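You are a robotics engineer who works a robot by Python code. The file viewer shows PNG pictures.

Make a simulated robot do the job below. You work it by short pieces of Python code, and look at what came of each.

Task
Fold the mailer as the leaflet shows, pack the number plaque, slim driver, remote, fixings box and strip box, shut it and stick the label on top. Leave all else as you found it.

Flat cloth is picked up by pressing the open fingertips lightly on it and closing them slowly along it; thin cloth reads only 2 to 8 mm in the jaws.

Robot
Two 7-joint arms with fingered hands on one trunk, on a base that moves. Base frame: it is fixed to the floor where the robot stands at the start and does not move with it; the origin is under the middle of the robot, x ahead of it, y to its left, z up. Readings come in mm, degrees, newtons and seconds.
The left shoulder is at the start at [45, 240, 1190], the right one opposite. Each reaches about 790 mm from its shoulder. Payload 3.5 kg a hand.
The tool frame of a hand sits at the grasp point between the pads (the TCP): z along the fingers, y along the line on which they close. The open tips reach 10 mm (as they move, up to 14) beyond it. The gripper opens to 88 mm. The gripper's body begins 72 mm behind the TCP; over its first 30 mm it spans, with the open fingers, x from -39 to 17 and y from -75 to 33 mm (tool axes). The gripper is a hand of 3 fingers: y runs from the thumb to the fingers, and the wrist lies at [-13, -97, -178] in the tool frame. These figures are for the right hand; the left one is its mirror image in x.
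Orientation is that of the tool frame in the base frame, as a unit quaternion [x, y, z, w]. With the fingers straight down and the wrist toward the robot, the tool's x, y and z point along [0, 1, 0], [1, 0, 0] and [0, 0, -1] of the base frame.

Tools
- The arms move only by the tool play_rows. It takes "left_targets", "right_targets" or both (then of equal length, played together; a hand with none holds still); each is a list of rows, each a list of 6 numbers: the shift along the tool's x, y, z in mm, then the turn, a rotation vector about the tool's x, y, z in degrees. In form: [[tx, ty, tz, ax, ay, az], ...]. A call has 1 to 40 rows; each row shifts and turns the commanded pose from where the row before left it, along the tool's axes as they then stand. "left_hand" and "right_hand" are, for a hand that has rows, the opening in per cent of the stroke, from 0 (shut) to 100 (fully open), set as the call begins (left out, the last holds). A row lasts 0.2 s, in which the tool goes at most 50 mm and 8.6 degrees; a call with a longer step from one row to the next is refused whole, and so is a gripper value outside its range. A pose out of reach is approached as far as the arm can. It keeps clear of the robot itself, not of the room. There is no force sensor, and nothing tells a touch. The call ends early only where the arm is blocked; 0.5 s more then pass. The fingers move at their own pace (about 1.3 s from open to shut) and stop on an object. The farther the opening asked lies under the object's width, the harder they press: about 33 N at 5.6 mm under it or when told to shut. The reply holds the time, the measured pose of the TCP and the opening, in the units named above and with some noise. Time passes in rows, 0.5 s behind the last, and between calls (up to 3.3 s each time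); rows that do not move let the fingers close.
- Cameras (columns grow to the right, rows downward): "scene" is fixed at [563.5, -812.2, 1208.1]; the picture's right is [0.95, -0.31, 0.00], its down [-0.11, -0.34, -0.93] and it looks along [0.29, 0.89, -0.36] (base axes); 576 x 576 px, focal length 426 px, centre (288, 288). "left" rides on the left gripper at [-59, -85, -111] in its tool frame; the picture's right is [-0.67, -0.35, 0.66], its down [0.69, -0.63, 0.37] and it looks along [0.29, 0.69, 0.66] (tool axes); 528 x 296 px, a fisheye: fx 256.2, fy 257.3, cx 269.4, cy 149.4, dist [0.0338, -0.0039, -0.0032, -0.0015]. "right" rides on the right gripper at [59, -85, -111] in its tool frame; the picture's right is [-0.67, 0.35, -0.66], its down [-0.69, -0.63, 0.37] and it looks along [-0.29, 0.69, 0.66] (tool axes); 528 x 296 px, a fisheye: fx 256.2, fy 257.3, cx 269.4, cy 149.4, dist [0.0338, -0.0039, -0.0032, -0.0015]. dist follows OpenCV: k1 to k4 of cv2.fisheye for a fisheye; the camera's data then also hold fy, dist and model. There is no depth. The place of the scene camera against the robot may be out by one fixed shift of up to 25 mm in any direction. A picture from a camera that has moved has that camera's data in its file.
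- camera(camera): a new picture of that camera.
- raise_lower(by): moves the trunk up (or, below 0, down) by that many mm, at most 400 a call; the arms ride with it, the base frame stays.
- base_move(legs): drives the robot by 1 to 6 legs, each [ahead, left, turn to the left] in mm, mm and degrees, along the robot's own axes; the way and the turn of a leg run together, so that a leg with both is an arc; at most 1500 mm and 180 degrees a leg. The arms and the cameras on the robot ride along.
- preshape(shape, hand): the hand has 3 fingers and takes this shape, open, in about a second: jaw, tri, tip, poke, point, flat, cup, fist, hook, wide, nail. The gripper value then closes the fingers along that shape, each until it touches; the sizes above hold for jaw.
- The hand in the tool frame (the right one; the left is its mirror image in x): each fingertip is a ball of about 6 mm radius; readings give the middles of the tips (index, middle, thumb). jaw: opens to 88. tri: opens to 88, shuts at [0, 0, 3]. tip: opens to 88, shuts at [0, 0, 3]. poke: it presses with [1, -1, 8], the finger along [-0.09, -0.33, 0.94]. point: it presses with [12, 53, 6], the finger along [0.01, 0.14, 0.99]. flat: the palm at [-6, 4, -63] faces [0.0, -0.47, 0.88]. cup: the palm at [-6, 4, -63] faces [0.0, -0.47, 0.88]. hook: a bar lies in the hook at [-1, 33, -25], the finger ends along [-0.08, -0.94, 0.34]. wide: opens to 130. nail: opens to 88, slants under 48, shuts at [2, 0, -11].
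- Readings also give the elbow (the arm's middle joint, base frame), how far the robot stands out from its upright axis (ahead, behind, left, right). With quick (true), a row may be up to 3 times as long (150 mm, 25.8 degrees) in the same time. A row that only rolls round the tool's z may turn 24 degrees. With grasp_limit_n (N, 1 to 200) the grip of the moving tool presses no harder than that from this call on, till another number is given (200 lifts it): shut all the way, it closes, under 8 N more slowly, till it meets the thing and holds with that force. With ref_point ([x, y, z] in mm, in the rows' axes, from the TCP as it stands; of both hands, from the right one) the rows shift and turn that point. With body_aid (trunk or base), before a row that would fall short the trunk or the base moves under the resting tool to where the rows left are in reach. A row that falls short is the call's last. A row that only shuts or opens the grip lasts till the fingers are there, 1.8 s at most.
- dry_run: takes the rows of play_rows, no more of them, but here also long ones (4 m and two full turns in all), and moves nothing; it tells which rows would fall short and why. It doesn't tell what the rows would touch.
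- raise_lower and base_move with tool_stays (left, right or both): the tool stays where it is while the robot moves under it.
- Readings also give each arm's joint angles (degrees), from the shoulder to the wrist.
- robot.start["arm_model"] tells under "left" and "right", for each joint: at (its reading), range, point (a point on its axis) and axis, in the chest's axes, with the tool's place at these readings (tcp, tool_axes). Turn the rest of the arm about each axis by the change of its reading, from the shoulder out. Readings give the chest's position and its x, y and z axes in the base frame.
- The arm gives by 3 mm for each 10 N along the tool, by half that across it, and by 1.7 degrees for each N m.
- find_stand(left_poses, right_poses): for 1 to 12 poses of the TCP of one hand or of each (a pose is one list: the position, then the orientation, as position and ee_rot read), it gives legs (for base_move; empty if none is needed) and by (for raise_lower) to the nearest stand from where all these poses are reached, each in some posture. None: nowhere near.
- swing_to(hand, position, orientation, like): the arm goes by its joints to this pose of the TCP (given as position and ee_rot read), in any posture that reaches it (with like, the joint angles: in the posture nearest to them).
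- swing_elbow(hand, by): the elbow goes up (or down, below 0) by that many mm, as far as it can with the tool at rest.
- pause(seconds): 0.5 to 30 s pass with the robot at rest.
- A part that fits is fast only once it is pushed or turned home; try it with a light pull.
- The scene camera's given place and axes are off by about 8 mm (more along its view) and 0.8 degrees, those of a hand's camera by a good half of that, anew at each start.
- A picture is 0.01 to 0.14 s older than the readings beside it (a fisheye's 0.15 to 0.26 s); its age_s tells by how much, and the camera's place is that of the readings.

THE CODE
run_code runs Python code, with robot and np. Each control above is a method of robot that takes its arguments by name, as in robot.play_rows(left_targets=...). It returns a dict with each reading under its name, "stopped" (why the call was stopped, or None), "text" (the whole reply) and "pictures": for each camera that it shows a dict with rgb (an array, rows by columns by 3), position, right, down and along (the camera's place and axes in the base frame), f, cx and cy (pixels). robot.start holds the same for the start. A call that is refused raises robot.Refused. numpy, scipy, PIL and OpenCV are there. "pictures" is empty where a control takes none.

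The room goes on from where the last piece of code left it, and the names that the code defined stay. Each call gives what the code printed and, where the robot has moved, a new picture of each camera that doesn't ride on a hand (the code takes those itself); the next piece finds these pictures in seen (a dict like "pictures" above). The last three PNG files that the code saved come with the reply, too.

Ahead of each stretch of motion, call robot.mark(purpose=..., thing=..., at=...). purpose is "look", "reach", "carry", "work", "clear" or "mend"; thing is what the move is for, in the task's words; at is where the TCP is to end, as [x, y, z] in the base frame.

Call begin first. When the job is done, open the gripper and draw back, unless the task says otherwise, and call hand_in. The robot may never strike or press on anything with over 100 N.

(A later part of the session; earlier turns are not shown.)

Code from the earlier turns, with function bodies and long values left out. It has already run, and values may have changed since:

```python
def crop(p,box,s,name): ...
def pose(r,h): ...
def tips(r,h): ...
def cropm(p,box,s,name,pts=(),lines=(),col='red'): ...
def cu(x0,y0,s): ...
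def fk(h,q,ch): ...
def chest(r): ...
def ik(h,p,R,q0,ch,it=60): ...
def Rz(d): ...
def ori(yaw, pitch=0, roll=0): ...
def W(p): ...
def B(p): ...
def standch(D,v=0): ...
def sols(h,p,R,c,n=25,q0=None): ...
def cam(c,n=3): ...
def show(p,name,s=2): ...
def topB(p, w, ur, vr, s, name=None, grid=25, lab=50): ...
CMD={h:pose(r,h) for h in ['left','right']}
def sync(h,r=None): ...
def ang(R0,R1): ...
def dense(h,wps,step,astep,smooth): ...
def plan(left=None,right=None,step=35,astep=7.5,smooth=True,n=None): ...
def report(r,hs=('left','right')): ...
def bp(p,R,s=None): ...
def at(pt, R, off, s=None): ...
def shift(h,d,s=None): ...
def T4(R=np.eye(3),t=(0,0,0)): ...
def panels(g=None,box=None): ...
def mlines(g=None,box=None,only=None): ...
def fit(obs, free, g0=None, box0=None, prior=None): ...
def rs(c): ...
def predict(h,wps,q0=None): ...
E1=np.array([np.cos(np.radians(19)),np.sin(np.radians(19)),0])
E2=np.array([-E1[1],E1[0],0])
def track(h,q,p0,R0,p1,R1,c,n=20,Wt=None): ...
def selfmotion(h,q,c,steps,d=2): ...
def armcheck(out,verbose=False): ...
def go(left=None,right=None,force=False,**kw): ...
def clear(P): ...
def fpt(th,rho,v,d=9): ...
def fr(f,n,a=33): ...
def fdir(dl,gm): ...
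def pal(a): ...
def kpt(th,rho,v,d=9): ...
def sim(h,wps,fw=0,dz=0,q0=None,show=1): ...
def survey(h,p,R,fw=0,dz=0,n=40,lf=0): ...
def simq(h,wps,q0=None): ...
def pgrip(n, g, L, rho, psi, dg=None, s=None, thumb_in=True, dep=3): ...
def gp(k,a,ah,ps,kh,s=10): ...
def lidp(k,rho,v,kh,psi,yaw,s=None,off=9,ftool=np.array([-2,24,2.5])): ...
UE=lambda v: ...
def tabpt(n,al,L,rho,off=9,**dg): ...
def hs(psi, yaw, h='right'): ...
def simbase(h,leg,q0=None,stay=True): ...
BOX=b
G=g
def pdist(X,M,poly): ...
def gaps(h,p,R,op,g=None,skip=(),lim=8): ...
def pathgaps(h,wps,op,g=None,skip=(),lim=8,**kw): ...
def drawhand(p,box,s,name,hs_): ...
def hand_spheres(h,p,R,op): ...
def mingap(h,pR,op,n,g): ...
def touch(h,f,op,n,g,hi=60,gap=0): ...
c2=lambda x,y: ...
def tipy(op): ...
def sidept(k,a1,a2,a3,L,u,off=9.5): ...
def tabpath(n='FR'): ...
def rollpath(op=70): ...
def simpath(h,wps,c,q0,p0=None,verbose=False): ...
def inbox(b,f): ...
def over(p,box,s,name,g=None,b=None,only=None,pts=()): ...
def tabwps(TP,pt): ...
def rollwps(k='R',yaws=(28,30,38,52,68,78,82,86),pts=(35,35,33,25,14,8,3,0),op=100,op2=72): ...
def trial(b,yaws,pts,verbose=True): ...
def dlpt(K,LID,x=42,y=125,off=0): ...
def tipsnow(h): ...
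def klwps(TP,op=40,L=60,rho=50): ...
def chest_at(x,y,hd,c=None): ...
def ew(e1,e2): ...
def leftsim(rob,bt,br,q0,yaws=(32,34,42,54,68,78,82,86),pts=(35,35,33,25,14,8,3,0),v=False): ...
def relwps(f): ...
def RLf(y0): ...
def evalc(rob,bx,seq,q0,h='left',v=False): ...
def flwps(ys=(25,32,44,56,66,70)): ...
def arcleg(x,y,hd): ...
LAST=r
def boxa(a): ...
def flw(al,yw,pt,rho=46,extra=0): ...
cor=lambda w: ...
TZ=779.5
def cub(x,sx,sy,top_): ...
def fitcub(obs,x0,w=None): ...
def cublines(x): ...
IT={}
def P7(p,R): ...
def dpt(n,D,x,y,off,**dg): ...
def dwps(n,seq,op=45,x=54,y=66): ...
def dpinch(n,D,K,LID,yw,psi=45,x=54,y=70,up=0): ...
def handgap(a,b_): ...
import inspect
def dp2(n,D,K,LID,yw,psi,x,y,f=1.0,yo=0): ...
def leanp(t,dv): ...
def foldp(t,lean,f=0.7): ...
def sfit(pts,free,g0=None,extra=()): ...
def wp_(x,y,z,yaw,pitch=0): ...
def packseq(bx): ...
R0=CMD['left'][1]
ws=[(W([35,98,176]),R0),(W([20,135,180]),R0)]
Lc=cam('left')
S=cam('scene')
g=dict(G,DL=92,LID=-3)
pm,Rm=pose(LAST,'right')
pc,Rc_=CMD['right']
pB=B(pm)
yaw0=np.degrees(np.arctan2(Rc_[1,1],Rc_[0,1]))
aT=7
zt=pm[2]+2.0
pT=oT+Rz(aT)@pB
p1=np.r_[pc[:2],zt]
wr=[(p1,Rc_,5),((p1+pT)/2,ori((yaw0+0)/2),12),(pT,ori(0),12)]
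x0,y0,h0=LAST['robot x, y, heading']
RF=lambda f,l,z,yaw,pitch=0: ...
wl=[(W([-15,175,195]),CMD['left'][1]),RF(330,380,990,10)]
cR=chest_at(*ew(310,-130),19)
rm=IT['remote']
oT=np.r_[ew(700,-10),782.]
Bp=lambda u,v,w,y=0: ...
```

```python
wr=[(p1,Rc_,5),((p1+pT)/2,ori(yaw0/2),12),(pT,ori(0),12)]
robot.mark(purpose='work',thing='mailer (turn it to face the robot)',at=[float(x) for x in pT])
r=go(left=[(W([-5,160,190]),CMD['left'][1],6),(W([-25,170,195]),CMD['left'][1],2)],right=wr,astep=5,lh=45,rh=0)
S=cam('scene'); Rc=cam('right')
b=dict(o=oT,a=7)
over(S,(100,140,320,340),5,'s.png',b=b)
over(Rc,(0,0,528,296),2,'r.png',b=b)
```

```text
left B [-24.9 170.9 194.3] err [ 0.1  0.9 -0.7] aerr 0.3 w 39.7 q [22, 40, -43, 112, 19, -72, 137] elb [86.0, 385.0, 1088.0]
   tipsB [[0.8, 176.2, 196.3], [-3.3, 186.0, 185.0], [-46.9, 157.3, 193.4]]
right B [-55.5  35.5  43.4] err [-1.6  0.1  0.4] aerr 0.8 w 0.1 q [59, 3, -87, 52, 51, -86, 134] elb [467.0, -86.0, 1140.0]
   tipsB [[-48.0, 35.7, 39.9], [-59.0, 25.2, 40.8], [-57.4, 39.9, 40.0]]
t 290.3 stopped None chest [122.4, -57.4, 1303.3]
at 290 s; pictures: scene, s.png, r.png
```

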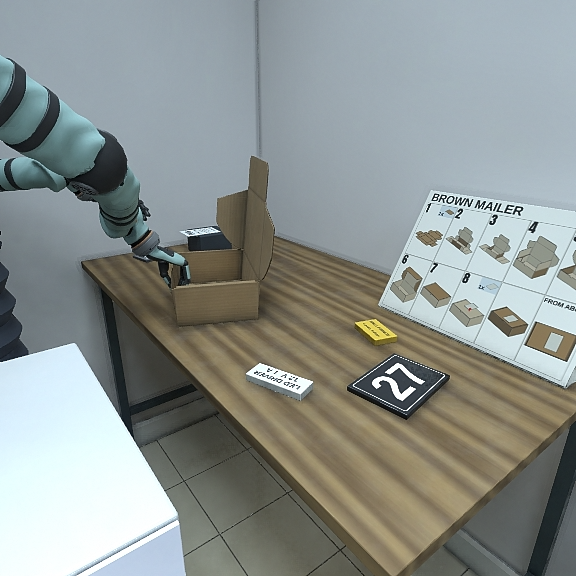

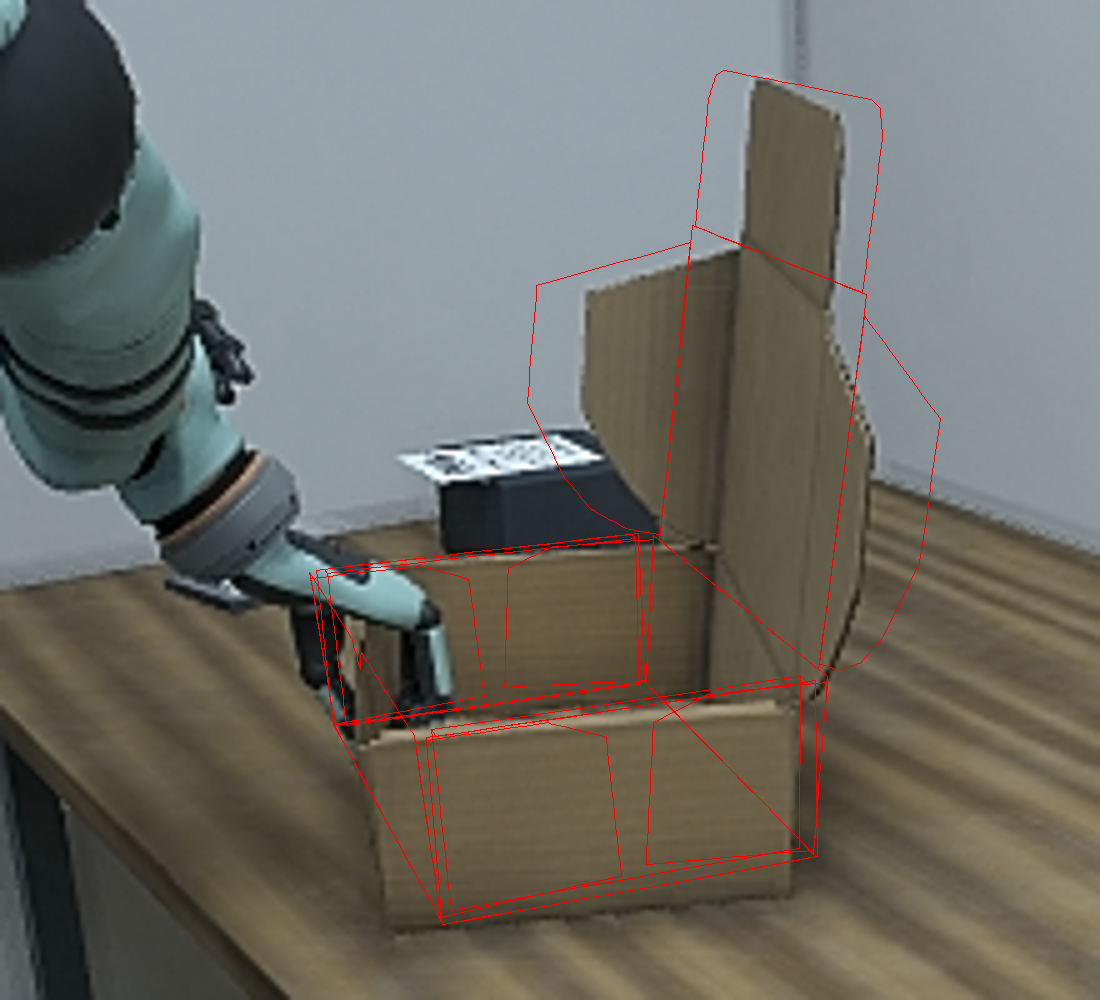

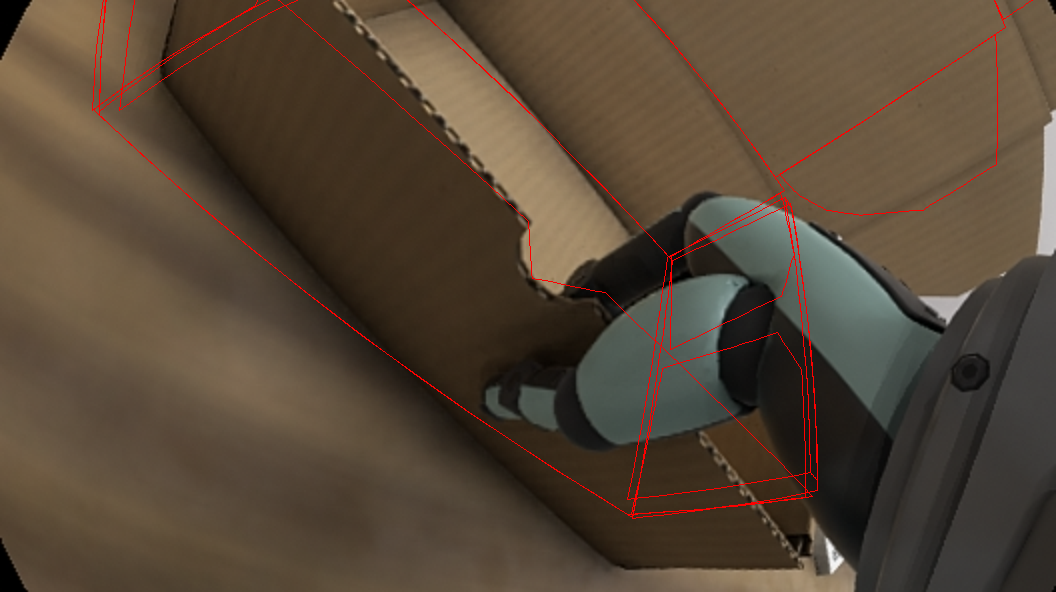

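```python
BOX.update(o=oT.copy(),a=-8)
pts=[('DL',5,588,293),('DL',4,582,410),('DL',6,739,249),('DR',5,873,440),('DR',6,830,322),('R1',0,390,930),('R1',1,370,747),('R1',2,798,705),('R1',3,790,893)]
c2_=lambda x,y:(x/2,y/2)
g,b=sfit(pts,['LID','DR','DL','x','y','a'],extra=[(Rc,'F',0,*c2_(161,72)),(Rc,'F',6,*c2_(622,568)),(Rc,'F',5,*c2_(800,566))])
BOX.update(b); G.update(g); print(BOX['o']@E1,BOX['o']@E2)
over(S,(100,140,320,340),5,'s.png')
over(Rc,(0,0,528,296),2,'r.png')
bx=(BOX['o']@E1,BOX['o']@E2,BOX['a'])
for rob in [(310,-130,19),(310,-110,8),(300,-90,0)]:
    print(rob); c_=chest_at(*ew(rob[0],rob[1]),rob[2]); R_,L_=packseq(bx)
    simpath('right',R_[1:],c_,LAST['right_joint angles'],None,True); print(' L'); simpath('left',L_,c_,[20,10,-10,100,20,-90,90],None,True)
```

```text
res [-0.8, 0.4, -1.0, 0.4, 1.6, 0.4, -0.1, 1.6, -0.4, 2.4, -1.7, 0.5, -1.5, -0.5, -3.6, 1.7, -1.2, 0.5, 0.9, 3.0, -4.5, -1.8, 4.0, -2.9]
{'LID': np.float64(-1.0), 'DR': np.float64(-4.0), 'DL': np.float64(91.0)} [667.1 200.5 782. ] -4.82 {}
696.0426605469828 -27.572062578347204
(310, -130, 19)
   [ 48.  55. -73.  79.  70. -98. 156.] [ 688. -367. 1197.] [321. 423. 592.] 0.0
   [ 44.  42. -76.  56.  59. -82. 148.] [ 679. -317. 1143.] [288. 425. 954.] 0.0
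   [  48.   57.  -71.   82.   73. -102.  157.] [ 688. -374. 1206.] [288. 425. 954.] 0.0
   [  58.   -4.  -80.   76.   63. -123.  156.] [ 631.  -77. 1136.] [299. 406. 501.] 0.3
   [ 53. -14. -94.  44.  48. -90. 143.] [ 579.  -51. 1114.] [314. 492. 501.] 0.1
   [  59.   -3.  -80.   75.   63. -122.  154.] [ 635.  -79. 1139.] [314. 492. 505.] 0.1
   [  53.   75. -112.  119.   -8.  -41.  118.] [ 657. -442. 1267.] [321. 223. 505.] 0.1
   [  44.   66. -109.  105.  -17.  -39.  124.] [ 655. -424. 1210.] [305. 205. 972.] 0.0
   [  52.    4.  -75.   84.   59. -126.  152.] [ 642. -121. 1116.] [295. 205. 545.] 0.1
   [ 50.  -3. -88.  60.  45. -96. 144.] [ 613.  -99. 1103.] [293. 465. 545.] 0.0
   [  52.    4.  -75.   84.   59. -126.  152.] [ 642. -121. 1116.] [293. 465. 545.] 0.0
   [ 55.  41. -80.  65.  48. -54.  96.] [ 710. -287. 1184.] [306. 438. 545.] 0.1
   [ 52.  29. -83.  44.  43. -40.  91.] [ 692. -240. 1143.] [318. 466. 879.] 0.2
   [  48.    3.  -71.   84.   54. -127.  148.] [ 629. -124. 1101.] [287. 430. 545.] 0.2
   [  48.   -2.  -83.   63.   43. -100.  142.] [ 612. -107. 1097.] [285. 466. 545.] 0.0
 L
   [-11.  53.   5.  91.  62. -55.  27.] [ 169.  435. 1125.] [579. 641. 100.] 0.0
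   [ -4.  44.  -2.  70.  57. -38.  10.] [ 209.  412. 1085.] [741. 852. 100.] 0.0
   [  4.  34. -20. 117.  51. -81.  33.] [ 262.  378. 1050.] [688. 630. 100.] 0.0
   [  4.  18. -34. 120.  33. -90.  44.] [ 284.  300. 1014.] [603. 508. 233.] 0.0
   [  3.  19. -40.  99.  19. -62.  39.] [ 276.  300. 1014.] [603. 489. 308.] 0.0
(310, -110, 8)
   [ 55.  40. -75.  63.  66. -93. 143.] [ 648. -332. 1184.] [291. 422. 648.] 0.0
   [ 52.  22. -78.  29.  57. -70. 130.] [ 637. -250. 1134.] [269. 425. 949.] 0.1
   [ 56.  42. -73.  67.  68. -97. 144.] [ 648. -341. 1193.] [269. 425. 949.] 0.1
   [  64.  -10.  -87.   71.   63. -113.  149.] [ 603.  -79. 1157.] [297. 406. 501.] 0.0
   [ 54. -22. -99.  35.  47. -80. 134.] [ 537.  -45. 1123.] [307. 490. 501.] 7.5
   [  62.   -9.  -84.   70.   60. -113.  146.] [ 601.  -83. 1151.] [306. 490. 505.] 6.8
   [  60.   67. -112.  111.   -1.  -31.  104.] [ 604. -442. 1262.] [302. 223. 505.] 0.1
   [  49.   59. -106.   97.  -11.  -27.  108.] [ 596. -427. 1201.] [272. 205. 972.] 0.0
   [  56.   -2.  -80.   79.   56. -116.  143.] [ 609. -124. 1130.] [272. 205. 545.] 0.1
   [ 53. -10. -92.  52.  43. -88. 135.] [ 573.  -95. 1112.] [280. 465. 545.] 0.1
   [  56.   -2.  -80.   79.   56. -116.  143.] [ 609. -124. 1130.] [280. 465. 545.] 0.1
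   [ 62.  24. -84.  44.  55. -44.  78.] [ 664. -241. 1179.] [292. 438. 545.] 0.2
   [  64.   10. -133.   22.   95.  -19.   71.] [ 620. -161. 1125.] [278. 445. 859.] 29.8
   [ 106.  -14. -127.   78.   91.  -66.  160.] [ 606.  -10. 1321.] [278. 430. 545.] 29.9
   [  85.  -22. -138.   55.   85.  -63.  153.] [ 585.  -16. 1217.] [403. 466. 545.] 0.3
 L
   [-31.  52.  17. 100.  58. -51.  32.] [ 164.  455. 1147.] [581. 618. 100.] 0.0
   [-21.  44.   7.  80.  52. -35.  18.] [ 201.  434. 1097.] [766. 852. 100.] 0.0
   [ -8.  35. -12. 125.  47. -81.  38.] [ 268.  402. 1052.] [710. 630. 100.] 0.0
   [ -5.  18. -29. 126.  28. -92.  48.] [ 292.  317. 1012.] [617. 508. 212.] 0.0
   [ -5.  20. -35. 104.  13. -63.  46.] [ 287.  325. 1014.] [617. 489. 289.] 0.0
(300, -90, 0)
   [ 62.  24. -76.  39.  63. -82. 127.] [ 613. -270. 1182.] [263. 412. 683.] 0.1
   [121. -22.  -9.   3. 160. -69. -51.] [ 569.  -13. 1304.] [271. 414. 615.] 879.1
   [ 169.  146.  109.    3.  163. -163.   -2.] [ 299. -483. 1208.] [ 260.  171. 1059.] 1078.5
   [ 169.  146.  113.    3.  163. -163. -110.] [ 301. -483. 1208.] [ 260.  171. 1059.] 1151.0
   [ 169.  146.  113.    3.  163. -163. -101.] [ 301. -483. 1208.] [ 260.  171. 1060.] 1183.9
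   [ 169.  146.  113.    3.  163. -163. -109.] [ 301. -483. 1208.] [ 260.  171. 1060.] 1183.9
   [ 169.  146.  115.    3.  163. -163.  -92.] [ 302. -483. 1208.] [ 260.  171. 1060.] 1155.4
   [ 169.  146.  114.    3.  163. -163.  -87.] [ 301. -483. 1208.] [ 260.  171. 1060.] 924.8
   [ 169.  146.  113.    3.  163. -163. -104.] [ 301. -483. 1208.] [ 260.  171. 1060.] 1135.8
   [ 169.  146.  113.    3.  163. -163.  -96.] [ 301. -483. 1208.] [ 260.  171. 1060.] 1165.9
   [ 169.  146.  113.    3.  163. -163. -104.] [ 301. -483. 1208.] [ 260.  171. 1060.] 1165.9
   [ 169.  146.  112.    3.  163. -163.  -61.] [ 300. -483. 1208.] [ 260.  171. 1060.] 1168.9
   [ 169.  146.  111.    3.  163. -163.  -57.] [ 300. -483. 1208.] [ 260.  171. 1059.] 1188.7
   [ 169.  146.  113.    3.  163. -163. -104.] [ 301. -483. 1208.] [ 260.  171. 1059.] 1188.7
   [ 169.  146.  113.    3.  163. -163.  -97.] [ 301. -483. 1208.] [ 260.  171. 1060.] 1162.5
 L
   [-42.  48.  23. 104.  55. -48.  37.] [ 162.  471. 1163.] [579. 592. 100.] 0.0
   [-31.  41.  12.  84.  47. -33.  25.] [ 198.  450. 1108.] [784. 852. 100.] 0.0
   [-15.  34.  -8. 129.  43. -81.  42.] [ 273.  419. 1054.] [725. 630. 100.] 0.0
   [ -9.  17. -25. 128.  24. -93.  51.] [ 298.  330. 1012.] [629. 508. 198.] 0.0
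   [ -9.  20. -31. 106.  10. -64.  51.] [ 296.  342. 1015.] [629. 489. 276.] 0.0
at 290 s; pictures: s.png, r.png
```

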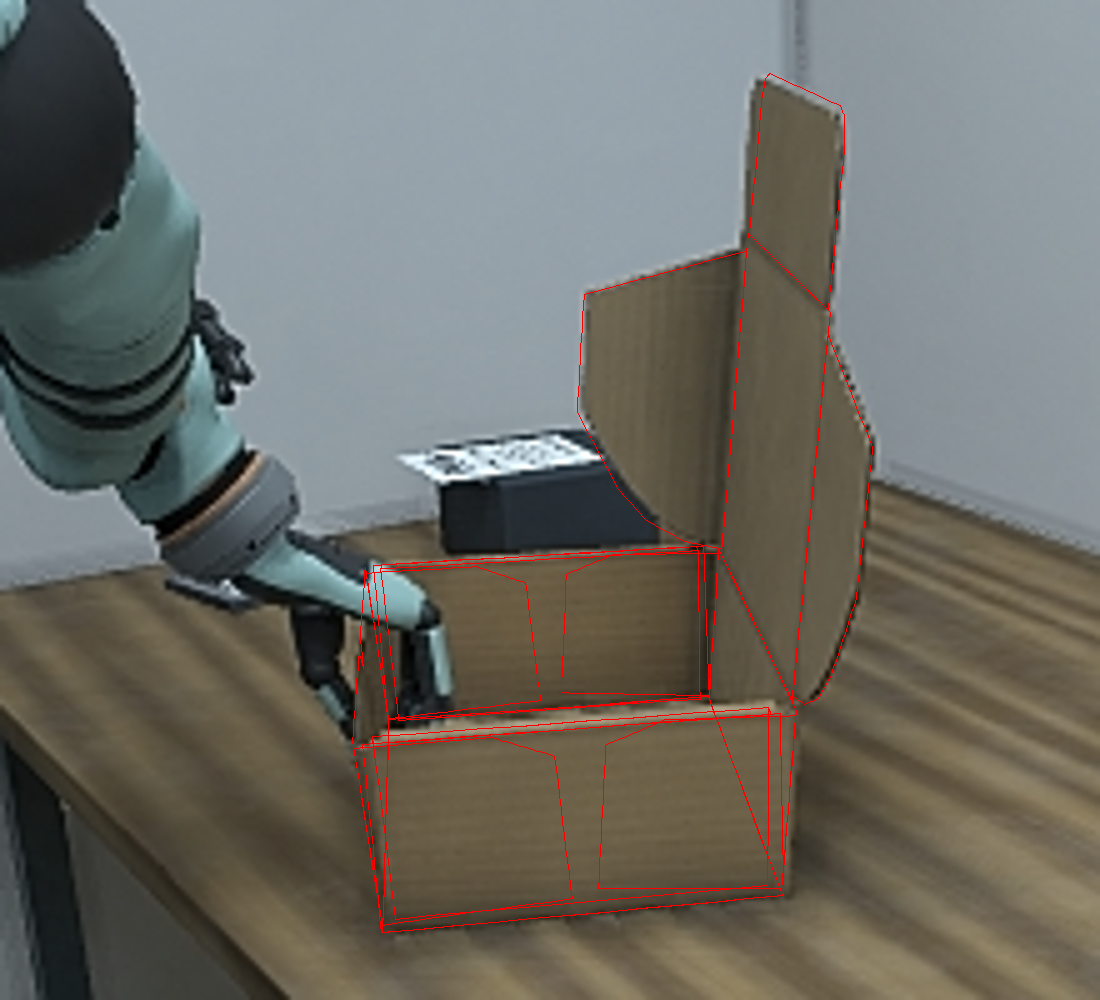

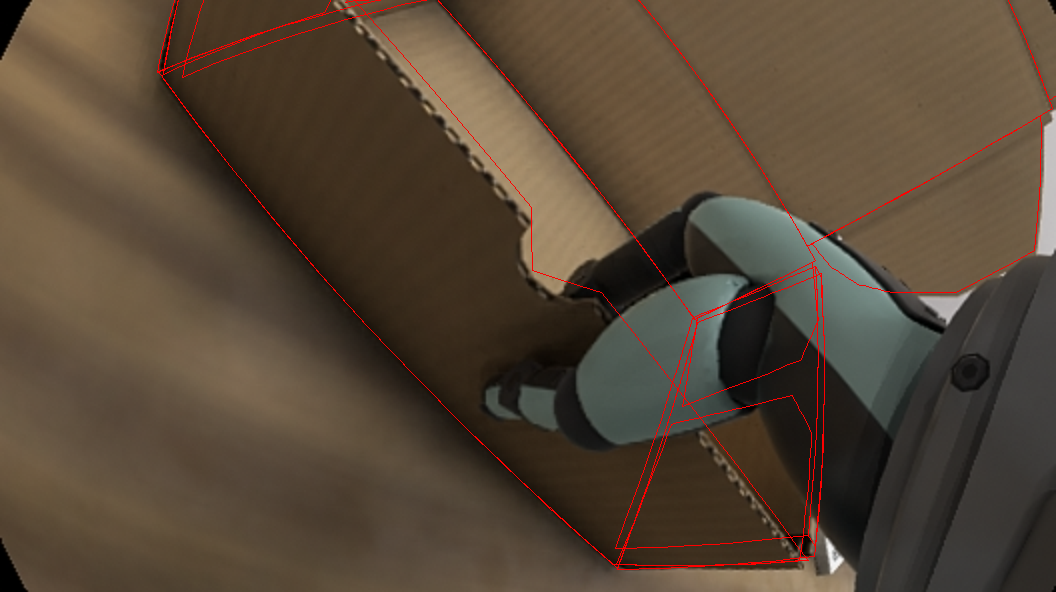

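```python
x0,y0,h0=LAST['robot x, y, heading']; c_=chest(LAST)
def now_from(stand,p,R):
    xs,ys=ew(stand[0],stand[1]); x0,y0,h0=LAST['robot x, y, heading']; Rr=Rz(h0-stand[2])
    return (np.r_[x0,y0,0]+Rr@(p-np.r_[xs,ys,0]),Rr@R)
SR=(310,-130,19); pl=IT['plaque']
hov=now_from(SR,np.array([pl[0]-10,pl[1]+15,905.]),ori(-61.4)); print(hov[0])
p0,R0=CMD['right']
wr=[(p0+[0,0,4],R0,2),(p0+[0,0,75],R0,22),(np.array([600,20,935.]),ori(-20)),hov]
simpath('right',wr,c_,LAST['right_joint angles'],None,True); pathgaps('right',wr,35,lim=10)
park=RF(370,330,975,12,10)
for seed in ([0,20,-15,120,30,-95,60],[10,10,-10,120,30,-110,70]):
    q,e,P=ik('left',*park,seed,c_); print(q.round(),e,P[3].round(),clear(P[3]))
    q0=np.array(LAST['left_joint angles'])
    for t in np.linspace(0,1,5):
        p,R,P,_=fk('left',q0+t*(q-q0),c_); print('   ',p.round(),P[3].round(),clear(P[3])[1].round(),gaps('left',p,R,45,lim=40))
    simpath('left',[wp_(rm[0],rm[1],870,33),wp_(rm[0],rm[1],790,33)],chest_at(*ew(310,-130),19),q,None,True)
```

```text
[ 737.85878024 -192.06461443  905.        ]
   [ 59.   3. -87.  53.  51. -86. 134.] [ 470.  -86. 1141.] [274. 452. 502.] 0.0
   [  63.   10.  -81.   70.   59. -101.  139.] [ 503. -105. 1167.] [274. 452. 502.] 0.0
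   [  55.   36.  -76.  102.   75. -127.  168.] [ 546. -237. 1173.] [251. 366. 502.] 0.0
   [  47.   56.  -68.   85.   74. -107.  161.] [ 539. -349. 1199.] [252. 307. 630.] 0.0
[-10.  31.  -3. 131.  34. -86.  57.] 0.07711891934979481 [ -51.  298. 1046.] (array([712.56967031]), array([206.17827662]))
    [514. 305. 978.] [  86.  385. 1087.] [169.] []
    [481. 323. 978.] [  54.  367. 1069.] [176.] []
    [439. 349. 977.] [  20.  346. 1056.] [184.] []
    [388. 380. 975.] [ -15.  323. 1048.] [194.] []
    [325. 412. 975.] [ -51.  298. 1046.] [206.] []
   [ -9.  51.   3.  87.  59. -51.  23.] [ 177.  429. 1114.] [682. 662. 100.] 0.0
   [ -4.  44.  -3.  70.  57. -38.  10.] [ 209.  413. 1086.] [743. 852. 100.] 0.0
[-10.  30.  -2. 131.  34. -86.  56.] 0.009685383066100166 [ -49.  294. 1043.] (array([707.51052771]), array([210.91022338]))
    [514. 305. 978.] [  86.  385. 1087.] [169.] []
    [482. 322. 978.] [  55.  366. 1068.] [177.] []
    [440. 348. 978.] [  21.  344. 1054.] [187.] []
    [388. 379. 976.] [ -14.  320. 1046.] [198.] []
    [325. 412. 975.] [ -49.  294. 1043.] [211.] []
   [ -9.  50.   4.  87.  59. -52.  22.] [ 178.  426. 1110.] [677. 662. 100.] 0.0
   [ -4.  44.  -2.  70.  57. -39.   9.] [ 209.  410. 1083.] [739. 852. 100.] 0.0
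at 290 s; pictures: none, as the robot has not moved
```

```python
robot.mark(purpose='clear',thing='front wall of the mailer',at=[float(x) for x in hov[0]])
r=go(right=wr,rh=30,step=40,astep=8)
q,e,P=ik('left',*park,[0,20,-15,120,30,-95,60],chest(LAST))
robot.mark(purpose='clear',thing='left dust flap of the mailer',at=[float(x) for x in park[0]])
pp=P7(*park); r=robot.swing_to(hand='left',position=pp[:3],orientation=pp[3:],like=[float(x) for x in q]); LAST=r; CMD['left']=park; report(r)
S=cam('scene'); over(S,(100,140,320,340),5,'s.png')
print(arcleg(*ew(310,-130),19))
```

```text
right B [ 100.2 -388.   123.9] err [-3.2 -2.7  0.9] aerr 0.5 w 28.4 q [42, 55, -60, 86, 72, -112, 160] elb [529.0, -358.0, 1184.0]
   tipsB [[116.5, -398.8, 121.4], [106.5, -409.0, 121.2], [87.3, -371.7, 121.1]]
t 294.8 stopped None chest [122.9, -60.6, 1303.6]
left B [-358.2  181.5  193. ] err [ 0.1 -0.5  0. ] aerr 0.2 w 39.7 q [-10, 30, -2, 131, 34, -86, 56] elb [-50.0, 292.0, 1046.0]
   tipsB [[-335.4, 194.4, 193.9], [-345.5, 206.3, 193.4], [-375.7, 163.6, 186.4]]
right B [ 100.1 -388.1  123.4] err [-3.4 -2.8  0.4] aerr 0.3 w 28.4 q [42, 55, -60, 86, 72, -113, 160] elb [524.0, -356.0, 1181.0]
   tipsB [[116.4, -398.8, 120.9], [106.4, -409.1, 120.8], [87.1, -371.8, 120.6]]
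t 297.2 stopped None chest [121.5, -60.0, 1302.7]
[187.24884295785708, -49.320277445484706, -7.800000000000001]
at 297 s; pictures: scene, s.png
```

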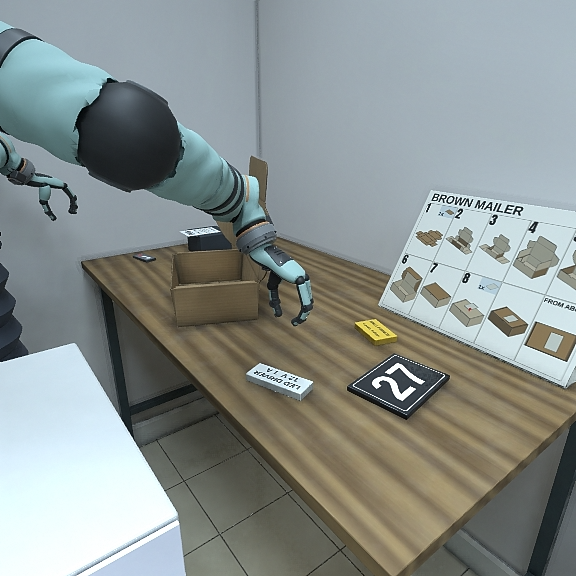

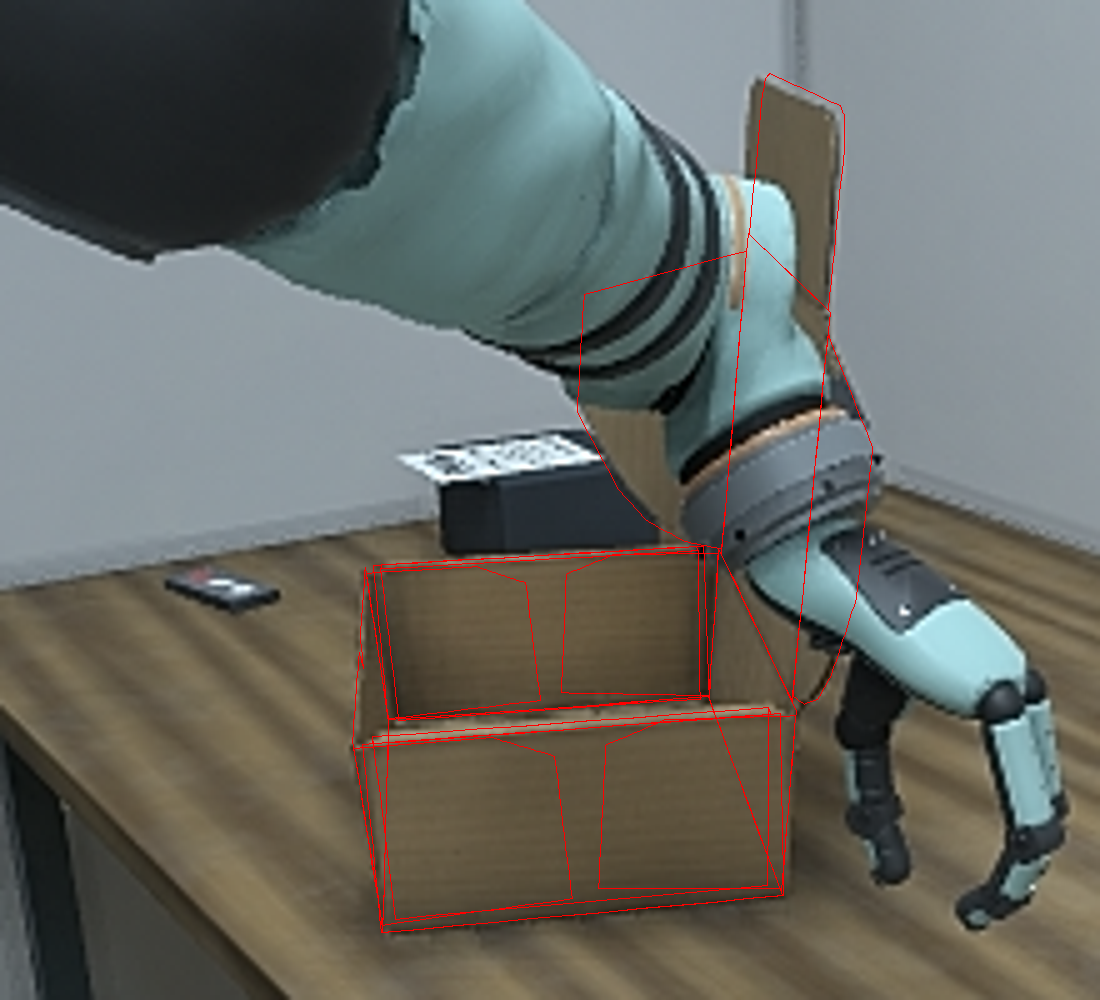

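```python
RcA=cam('right'); LcA=cam('left')
robot.mark(purpose='reach',thing='number plaque',at=[float(pl[0]-10),float(pl[1]+15),905.])
r=robot.base_move(legs=[arcleg(*ew(310,-130),19)]); LAST=r; print(r['stopped'],r['robot x, y, heading'])
r=robot.preshape(shape='wide',hand='right'); LAST=r; sync('left'); sync('right'); print(r['text'])
Rc=cam('right'); S=cam('scene')
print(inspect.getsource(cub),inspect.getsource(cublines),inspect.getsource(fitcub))
show(RcA,'l.png',2); show(Rc,'r.png',2)
```

```text
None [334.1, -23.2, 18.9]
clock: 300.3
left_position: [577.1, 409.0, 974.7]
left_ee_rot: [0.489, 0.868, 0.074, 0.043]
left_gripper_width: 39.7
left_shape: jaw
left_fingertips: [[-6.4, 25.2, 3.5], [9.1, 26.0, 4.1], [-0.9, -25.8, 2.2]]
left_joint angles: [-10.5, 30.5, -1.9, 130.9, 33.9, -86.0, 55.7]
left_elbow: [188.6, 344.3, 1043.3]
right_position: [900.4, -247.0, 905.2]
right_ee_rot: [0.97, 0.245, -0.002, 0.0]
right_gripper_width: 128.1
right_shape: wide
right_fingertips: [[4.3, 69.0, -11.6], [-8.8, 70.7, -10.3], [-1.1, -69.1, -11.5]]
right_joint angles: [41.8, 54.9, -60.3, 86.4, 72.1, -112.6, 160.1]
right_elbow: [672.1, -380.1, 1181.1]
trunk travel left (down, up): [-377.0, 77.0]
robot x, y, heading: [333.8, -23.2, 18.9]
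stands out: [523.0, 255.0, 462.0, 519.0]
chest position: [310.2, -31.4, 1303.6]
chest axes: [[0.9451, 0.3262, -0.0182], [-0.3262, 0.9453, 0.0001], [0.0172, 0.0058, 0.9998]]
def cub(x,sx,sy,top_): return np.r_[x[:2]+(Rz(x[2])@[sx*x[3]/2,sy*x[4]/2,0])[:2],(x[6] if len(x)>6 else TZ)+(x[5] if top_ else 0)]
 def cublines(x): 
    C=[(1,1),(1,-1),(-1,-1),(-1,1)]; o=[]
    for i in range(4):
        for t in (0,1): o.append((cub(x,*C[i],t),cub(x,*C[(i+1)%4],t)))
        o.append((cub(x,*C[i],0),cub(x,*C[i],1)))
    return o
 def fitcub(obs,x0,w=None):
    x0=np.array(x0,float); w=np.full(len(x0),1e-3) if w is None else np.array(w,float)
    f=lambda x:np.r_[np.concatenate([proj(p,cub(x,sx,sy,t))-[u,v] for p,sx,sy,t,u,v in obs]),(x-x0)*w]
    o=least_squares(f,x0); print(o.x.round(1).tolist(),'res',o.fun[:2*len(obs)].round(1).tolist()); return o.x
at 300 s; pictures: scene, l.png, r.png
```

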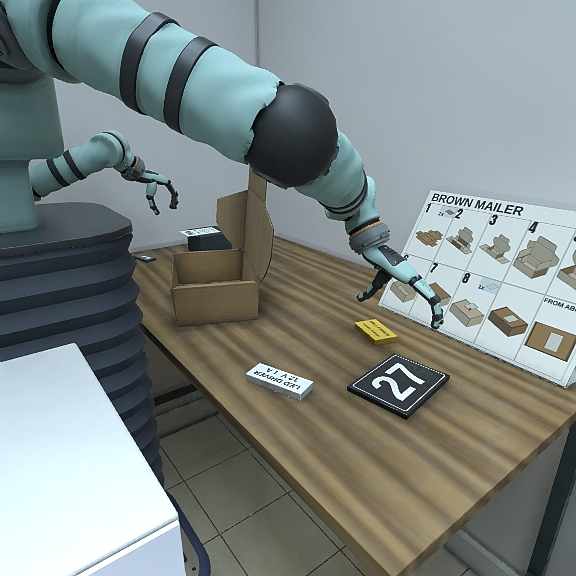

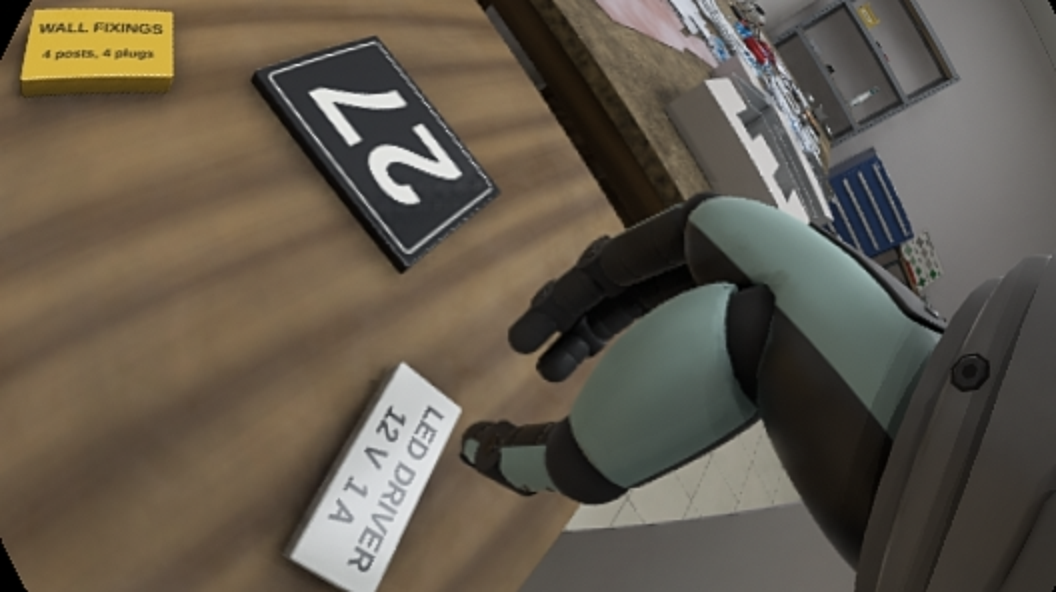

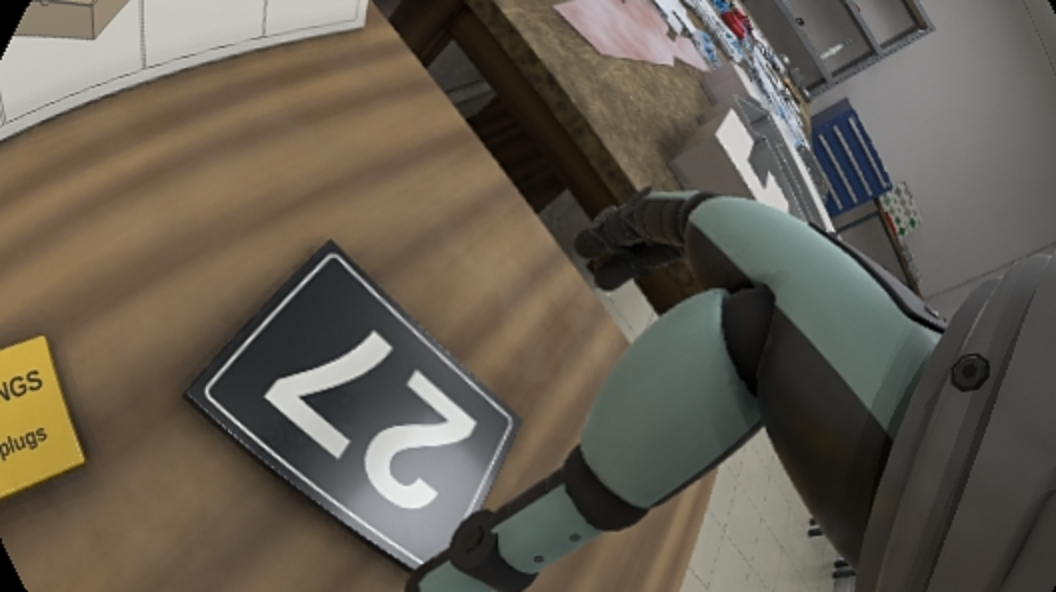

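```python
L_=sum([cublines(np.array(IT[k])) for k in ('plaque','driver','fix')],[])
cropm(RcA,(0,0,300,296),3.5,'l.png',lines=L_)
cropm(Rc,(0,100,300,296),3.8,'r.png',lines=L_)
cropm(S,(235,305,465,430),5,'s.png',lines=L_)
```

```text
at 300 s; pictures: l.png, r.png, s.png
```

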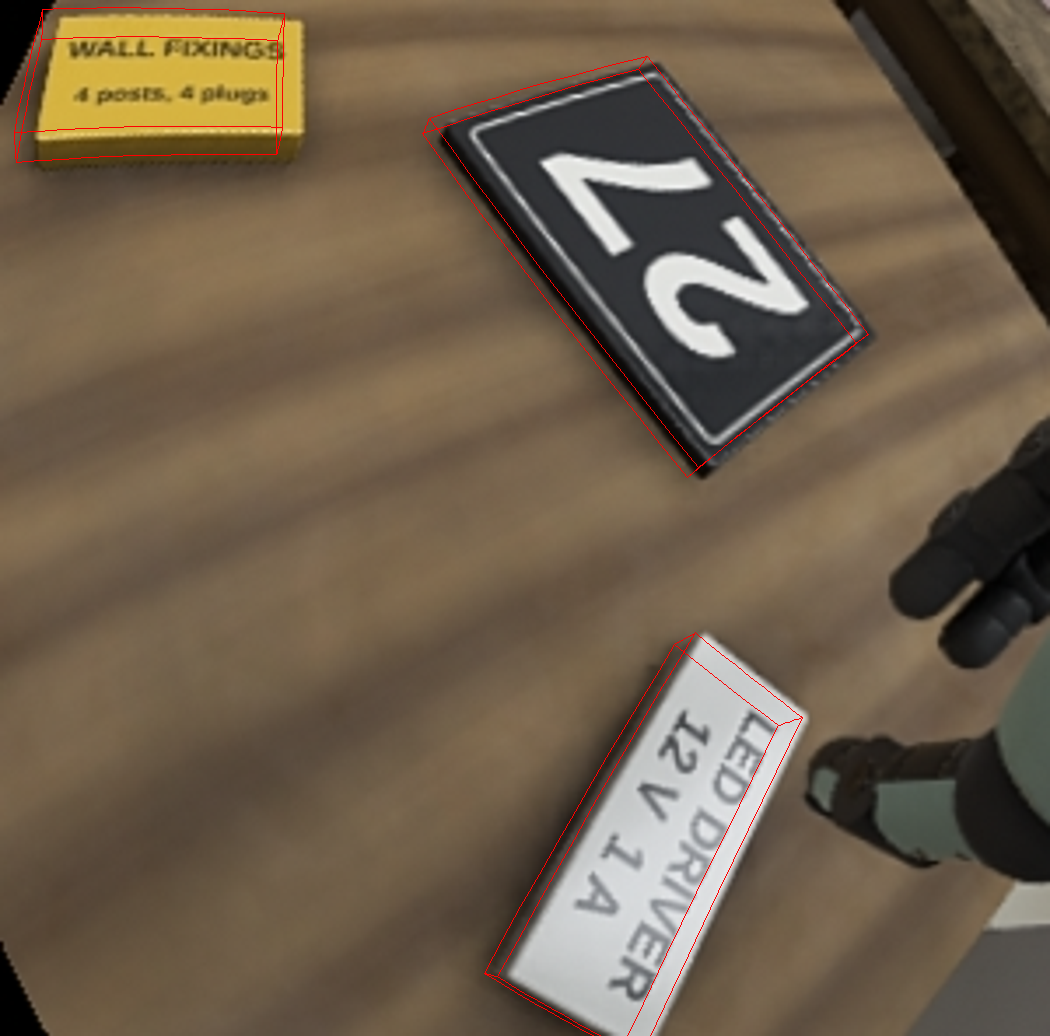

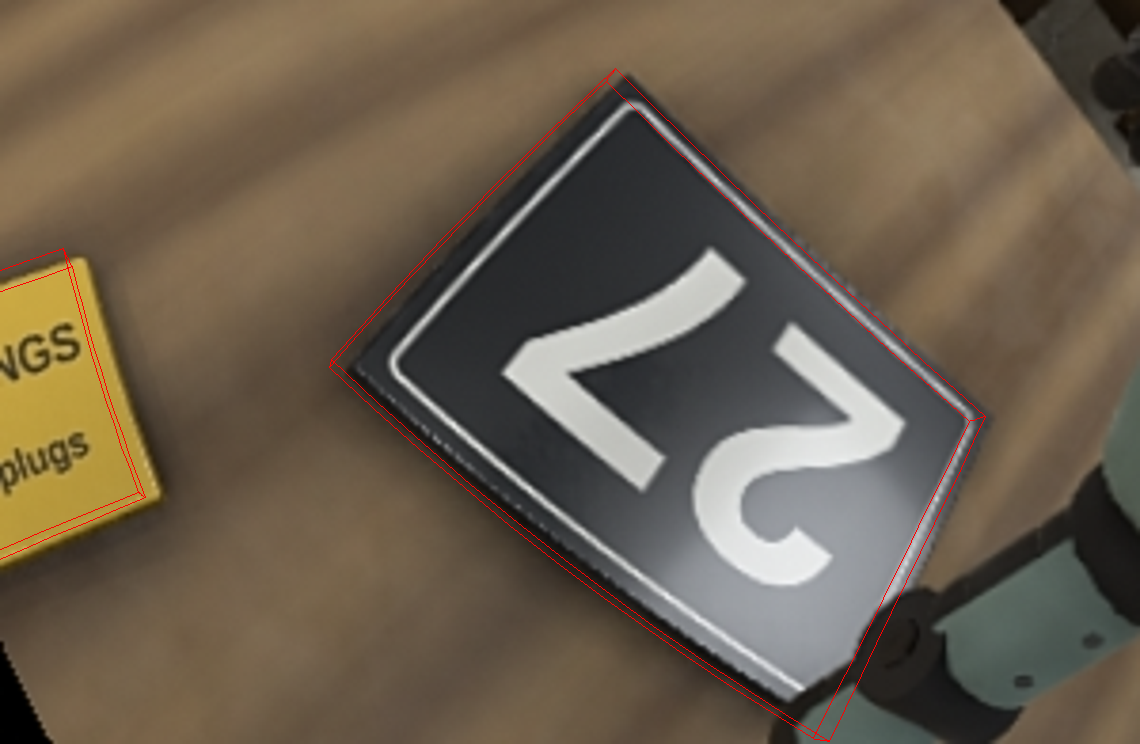

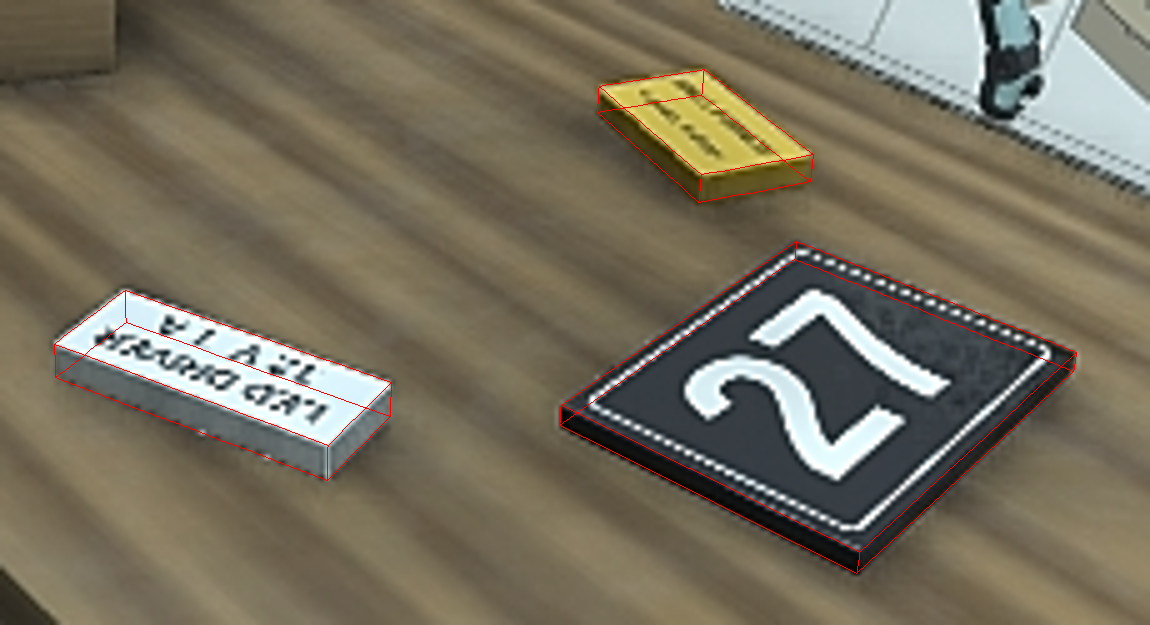

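```python
cA=cu(0,0,3.5); cB=cu(0,100,3.8)
op=[(Rc,1,1,1,*cB(355,372)),(Rc,1,-1,1,*cB(628,75)),(Rc,-1,-1,1,*cB(992,425)),(RcA,1,1,1,*cA(447,122)),(RcA,1,-1,1,*cA(657,62)),(RcA,-1,-1,1,*cA(874,335)),(RcA,-1,1,1,*cA(713,467)),(RcA,-1,1,0,*cA(703,478))]
xp=fitcub(op,list(IT['plaque'])+[TZ],[1e-3,1e-3,1e-3,.05,.05,.5,.01])
of=[(RcA,1,1,1,*cA(302,20)),(RcA,1,-1,1,*cA(304,132)),(RcA,-1,-1,1,*cA(36,140)),(RcA,-1,1,1,*cA(58,17)),(RcA,1,-1,0,*cA(297,160)),(RcA,-1,-1,0,*cA(38,168)),(Rc,1,1,1,*cB(87,257)),(Rc,1,-1,1,*cB(163,497))]
xf=fitcub(of,list(IT['fix'])+[TZ],[1e-3,1e-3,1e-3,.05,.05,.5,.01])
od=[(RcA,1,1,1,*cA(703,633)),(RcA,1,-1,1,*cA(808,717)),(RcA,-1,1,1,*cA(507,977))]
xd=fitcub(od,list(IT['driver'])+[TZ],[1e-3,1e-3,1e-3,.3,.3,1,.5])
xp2=fitcub(op[:3],list(xp),[1e-3,1e-3,1e-3,.5,.5,1,.01])
```

```text
[911.1, -261.0, 28.9, 147.6, 106.5, 7.7, 782.8] res [0.2, -0.6, 0.2, 1.4, 1.0, -0.8, -0.8, 0.1, -0.7, -0.3, 0.4, 0.2, -0.0, 0.0, -0.4, -0.4]
[961.5, -86.9, -87.1, 83.5, 51.1, 12.5, 780.9] res [-0.7, -0.2, -0.6, -0.0, -0.1, -0.2, 0.3, -0.1, -0.5, -0.3, -0.2, 0.2, 0.1, 0.2, 1.2, -0.3]
[718.4, -199.5, -49.9, 109.0, 41.4, 13.5, 779.5] res [-0.1, 0.1, 0.1, -0.1, -0.0, -0.0]
[911.2, -260.4, 28.8, 147.5, 106.8, 7.7, 782.9] res [-0.5, -0.5, -0.0, 1.3, 0.7, -0.7]
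at 300 s; pictures: none, as the robot has not moved
```

```python
IT['plaque']=[911.8,-260.6,28.8,149,108.5,7.8]; IT['fix']=[962,-86.5,-87.2,84,51.5,12.5]; IT['driver']=[718.5,-199.2,-49.9,109,41.5,13.5]
def gpose(it,yaw,z,h='right',yo=0.4):
    R=ori(yaw); s=1 if h=='right' else -1
    return (np.r_[it[0],it[1],z]-R@[-1.7*s,yo,0],R)
pl=IT['plaque']; g0=gpose(pl,pl[2]-90,783)
robot.mark(purpose='reach',thing='number plaque',at=[float(x) for x in g0[0]])
r=go(right=[(g0[0]+[0,0,45],g0[1],35),(g0[0]+[0,0,12],g0[1],18),g0+(7,)],rh=94)
print(r['right_position'],r['right_fingertips'],[t.round(1) for t in tips(r,'right')])
Rc=cam('right'); S=cam('scene')
show(Rc,'r.png',2); crop(S,(330,300,480,430),7,'s.png')
```

```text
right B [ 2.841e+02 -4.380e+02  4.000e-01] err [ 0.3 -0.3 -0.6] aerr 0.3 w 123.3 q [39, 40, -65, 56, 54, -86, 146] elb [666.0, -320.0, 1126.0]
   tipsB [[324.9, -491.0, 9.8], [313.7, -499.3, 8.6], [248.0, -381.8, 10.3]]
t 301.9 stopped None chest [310.6, -31.1, 1303.6]
[913.4, -259.8, 782.4] [[4.7, 66.7, -9.2], [-9.2, 67.4, -8.0], [0.9, -66.8, -10.1]] [array([ 949.6, -316. ,  791.8]), array([ 937.7, -323.3,  790.6]), array([ 882.1, -200.7,  792.3])]
at 302 s; pictures: scene, r.png, s.png
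```

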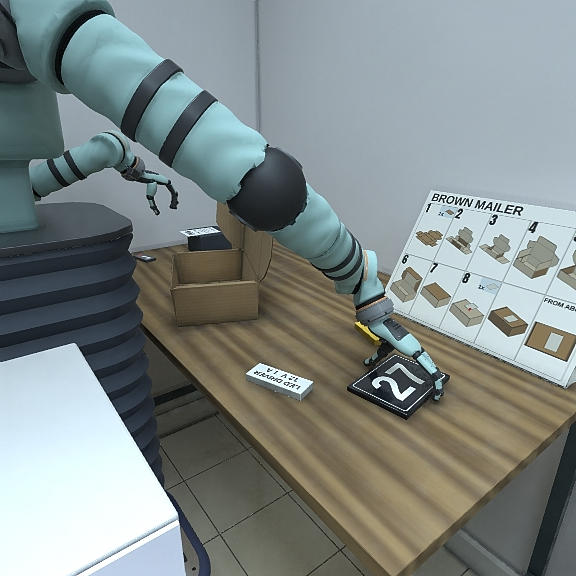

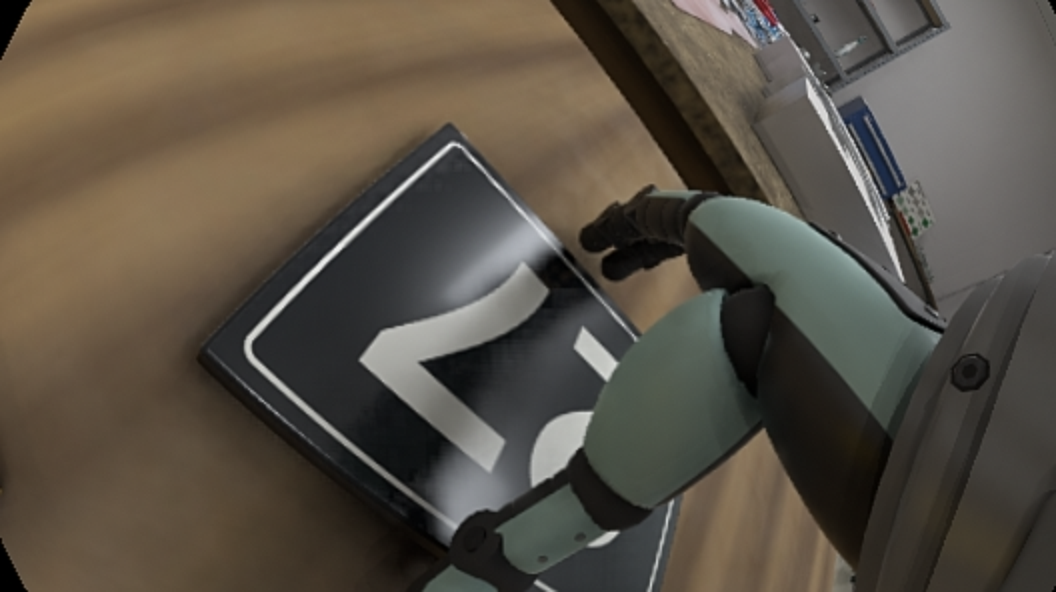

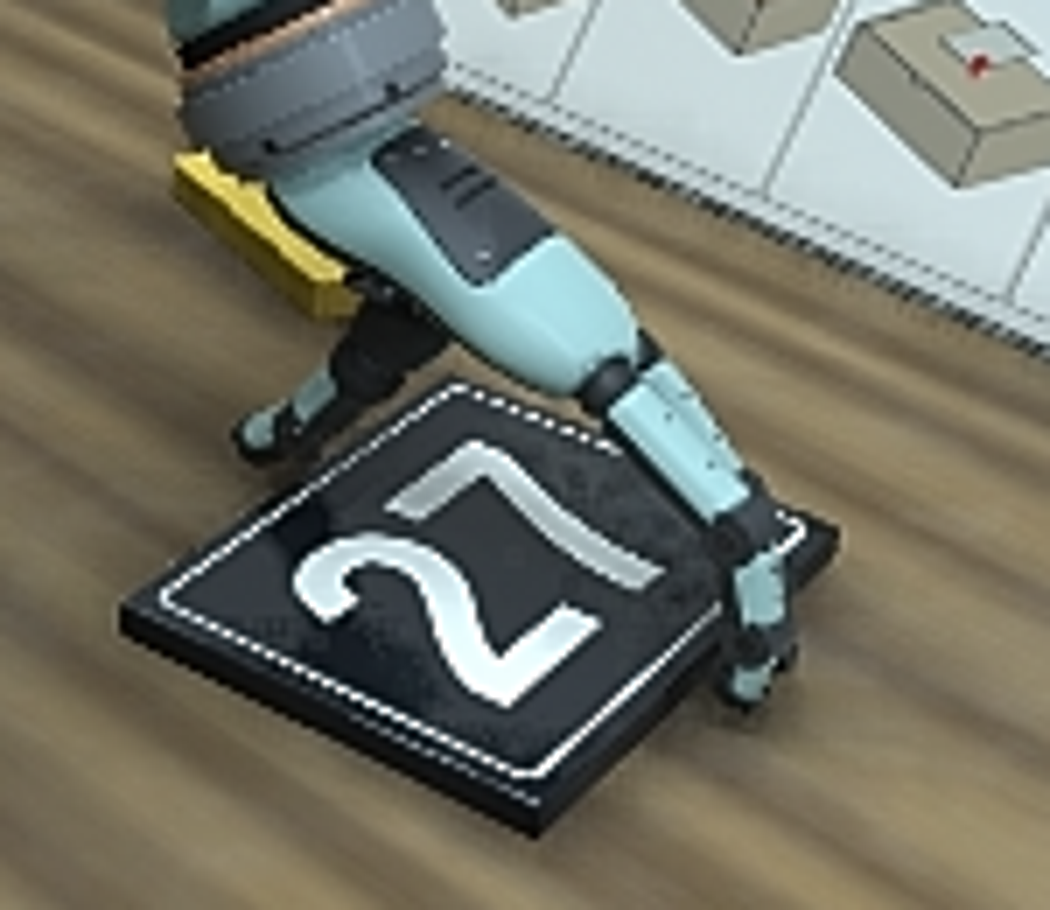

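```python
crop(Rc,(80,40,260,220),6,'r.png')
op2=op[:3]+[(Rc,1,-1,1,*c2_(449,123)),(Rc,1,1,1,*c2_(207,350))]
Rc_prev=op[0][0]
x=fitcub(op2,list(xp),[1e-3,1e-3,1e-3,.02,.02,1,.01])
x=fitcub(op+op2[3:],list(xp),[1e-3,1e-3,1e-3,.02,.02,1,.01])
```

```text
[910.9, -262.4, 29.2, 148.3, 106.6, 7.7, 780.8] res [1.2, -0.1, 0.2, 1.9, 0.9, -1.0, -0.0, -0.0, -1.0, -0.3]
[911.0, -261.4, 29.1, 147.0, 105.8, 7.8, 782.2] res [1.1, -0.0, 0.2, 2.1, 0.7, -0.9, -0.4, 0.9, -0.8, 0.2, 0.1, 0.3, 0.4, -0.0, -0.1, -0.4, 0.6, -0.4, -1.0, -0.5]
at 302 s; pictures: r.png
```

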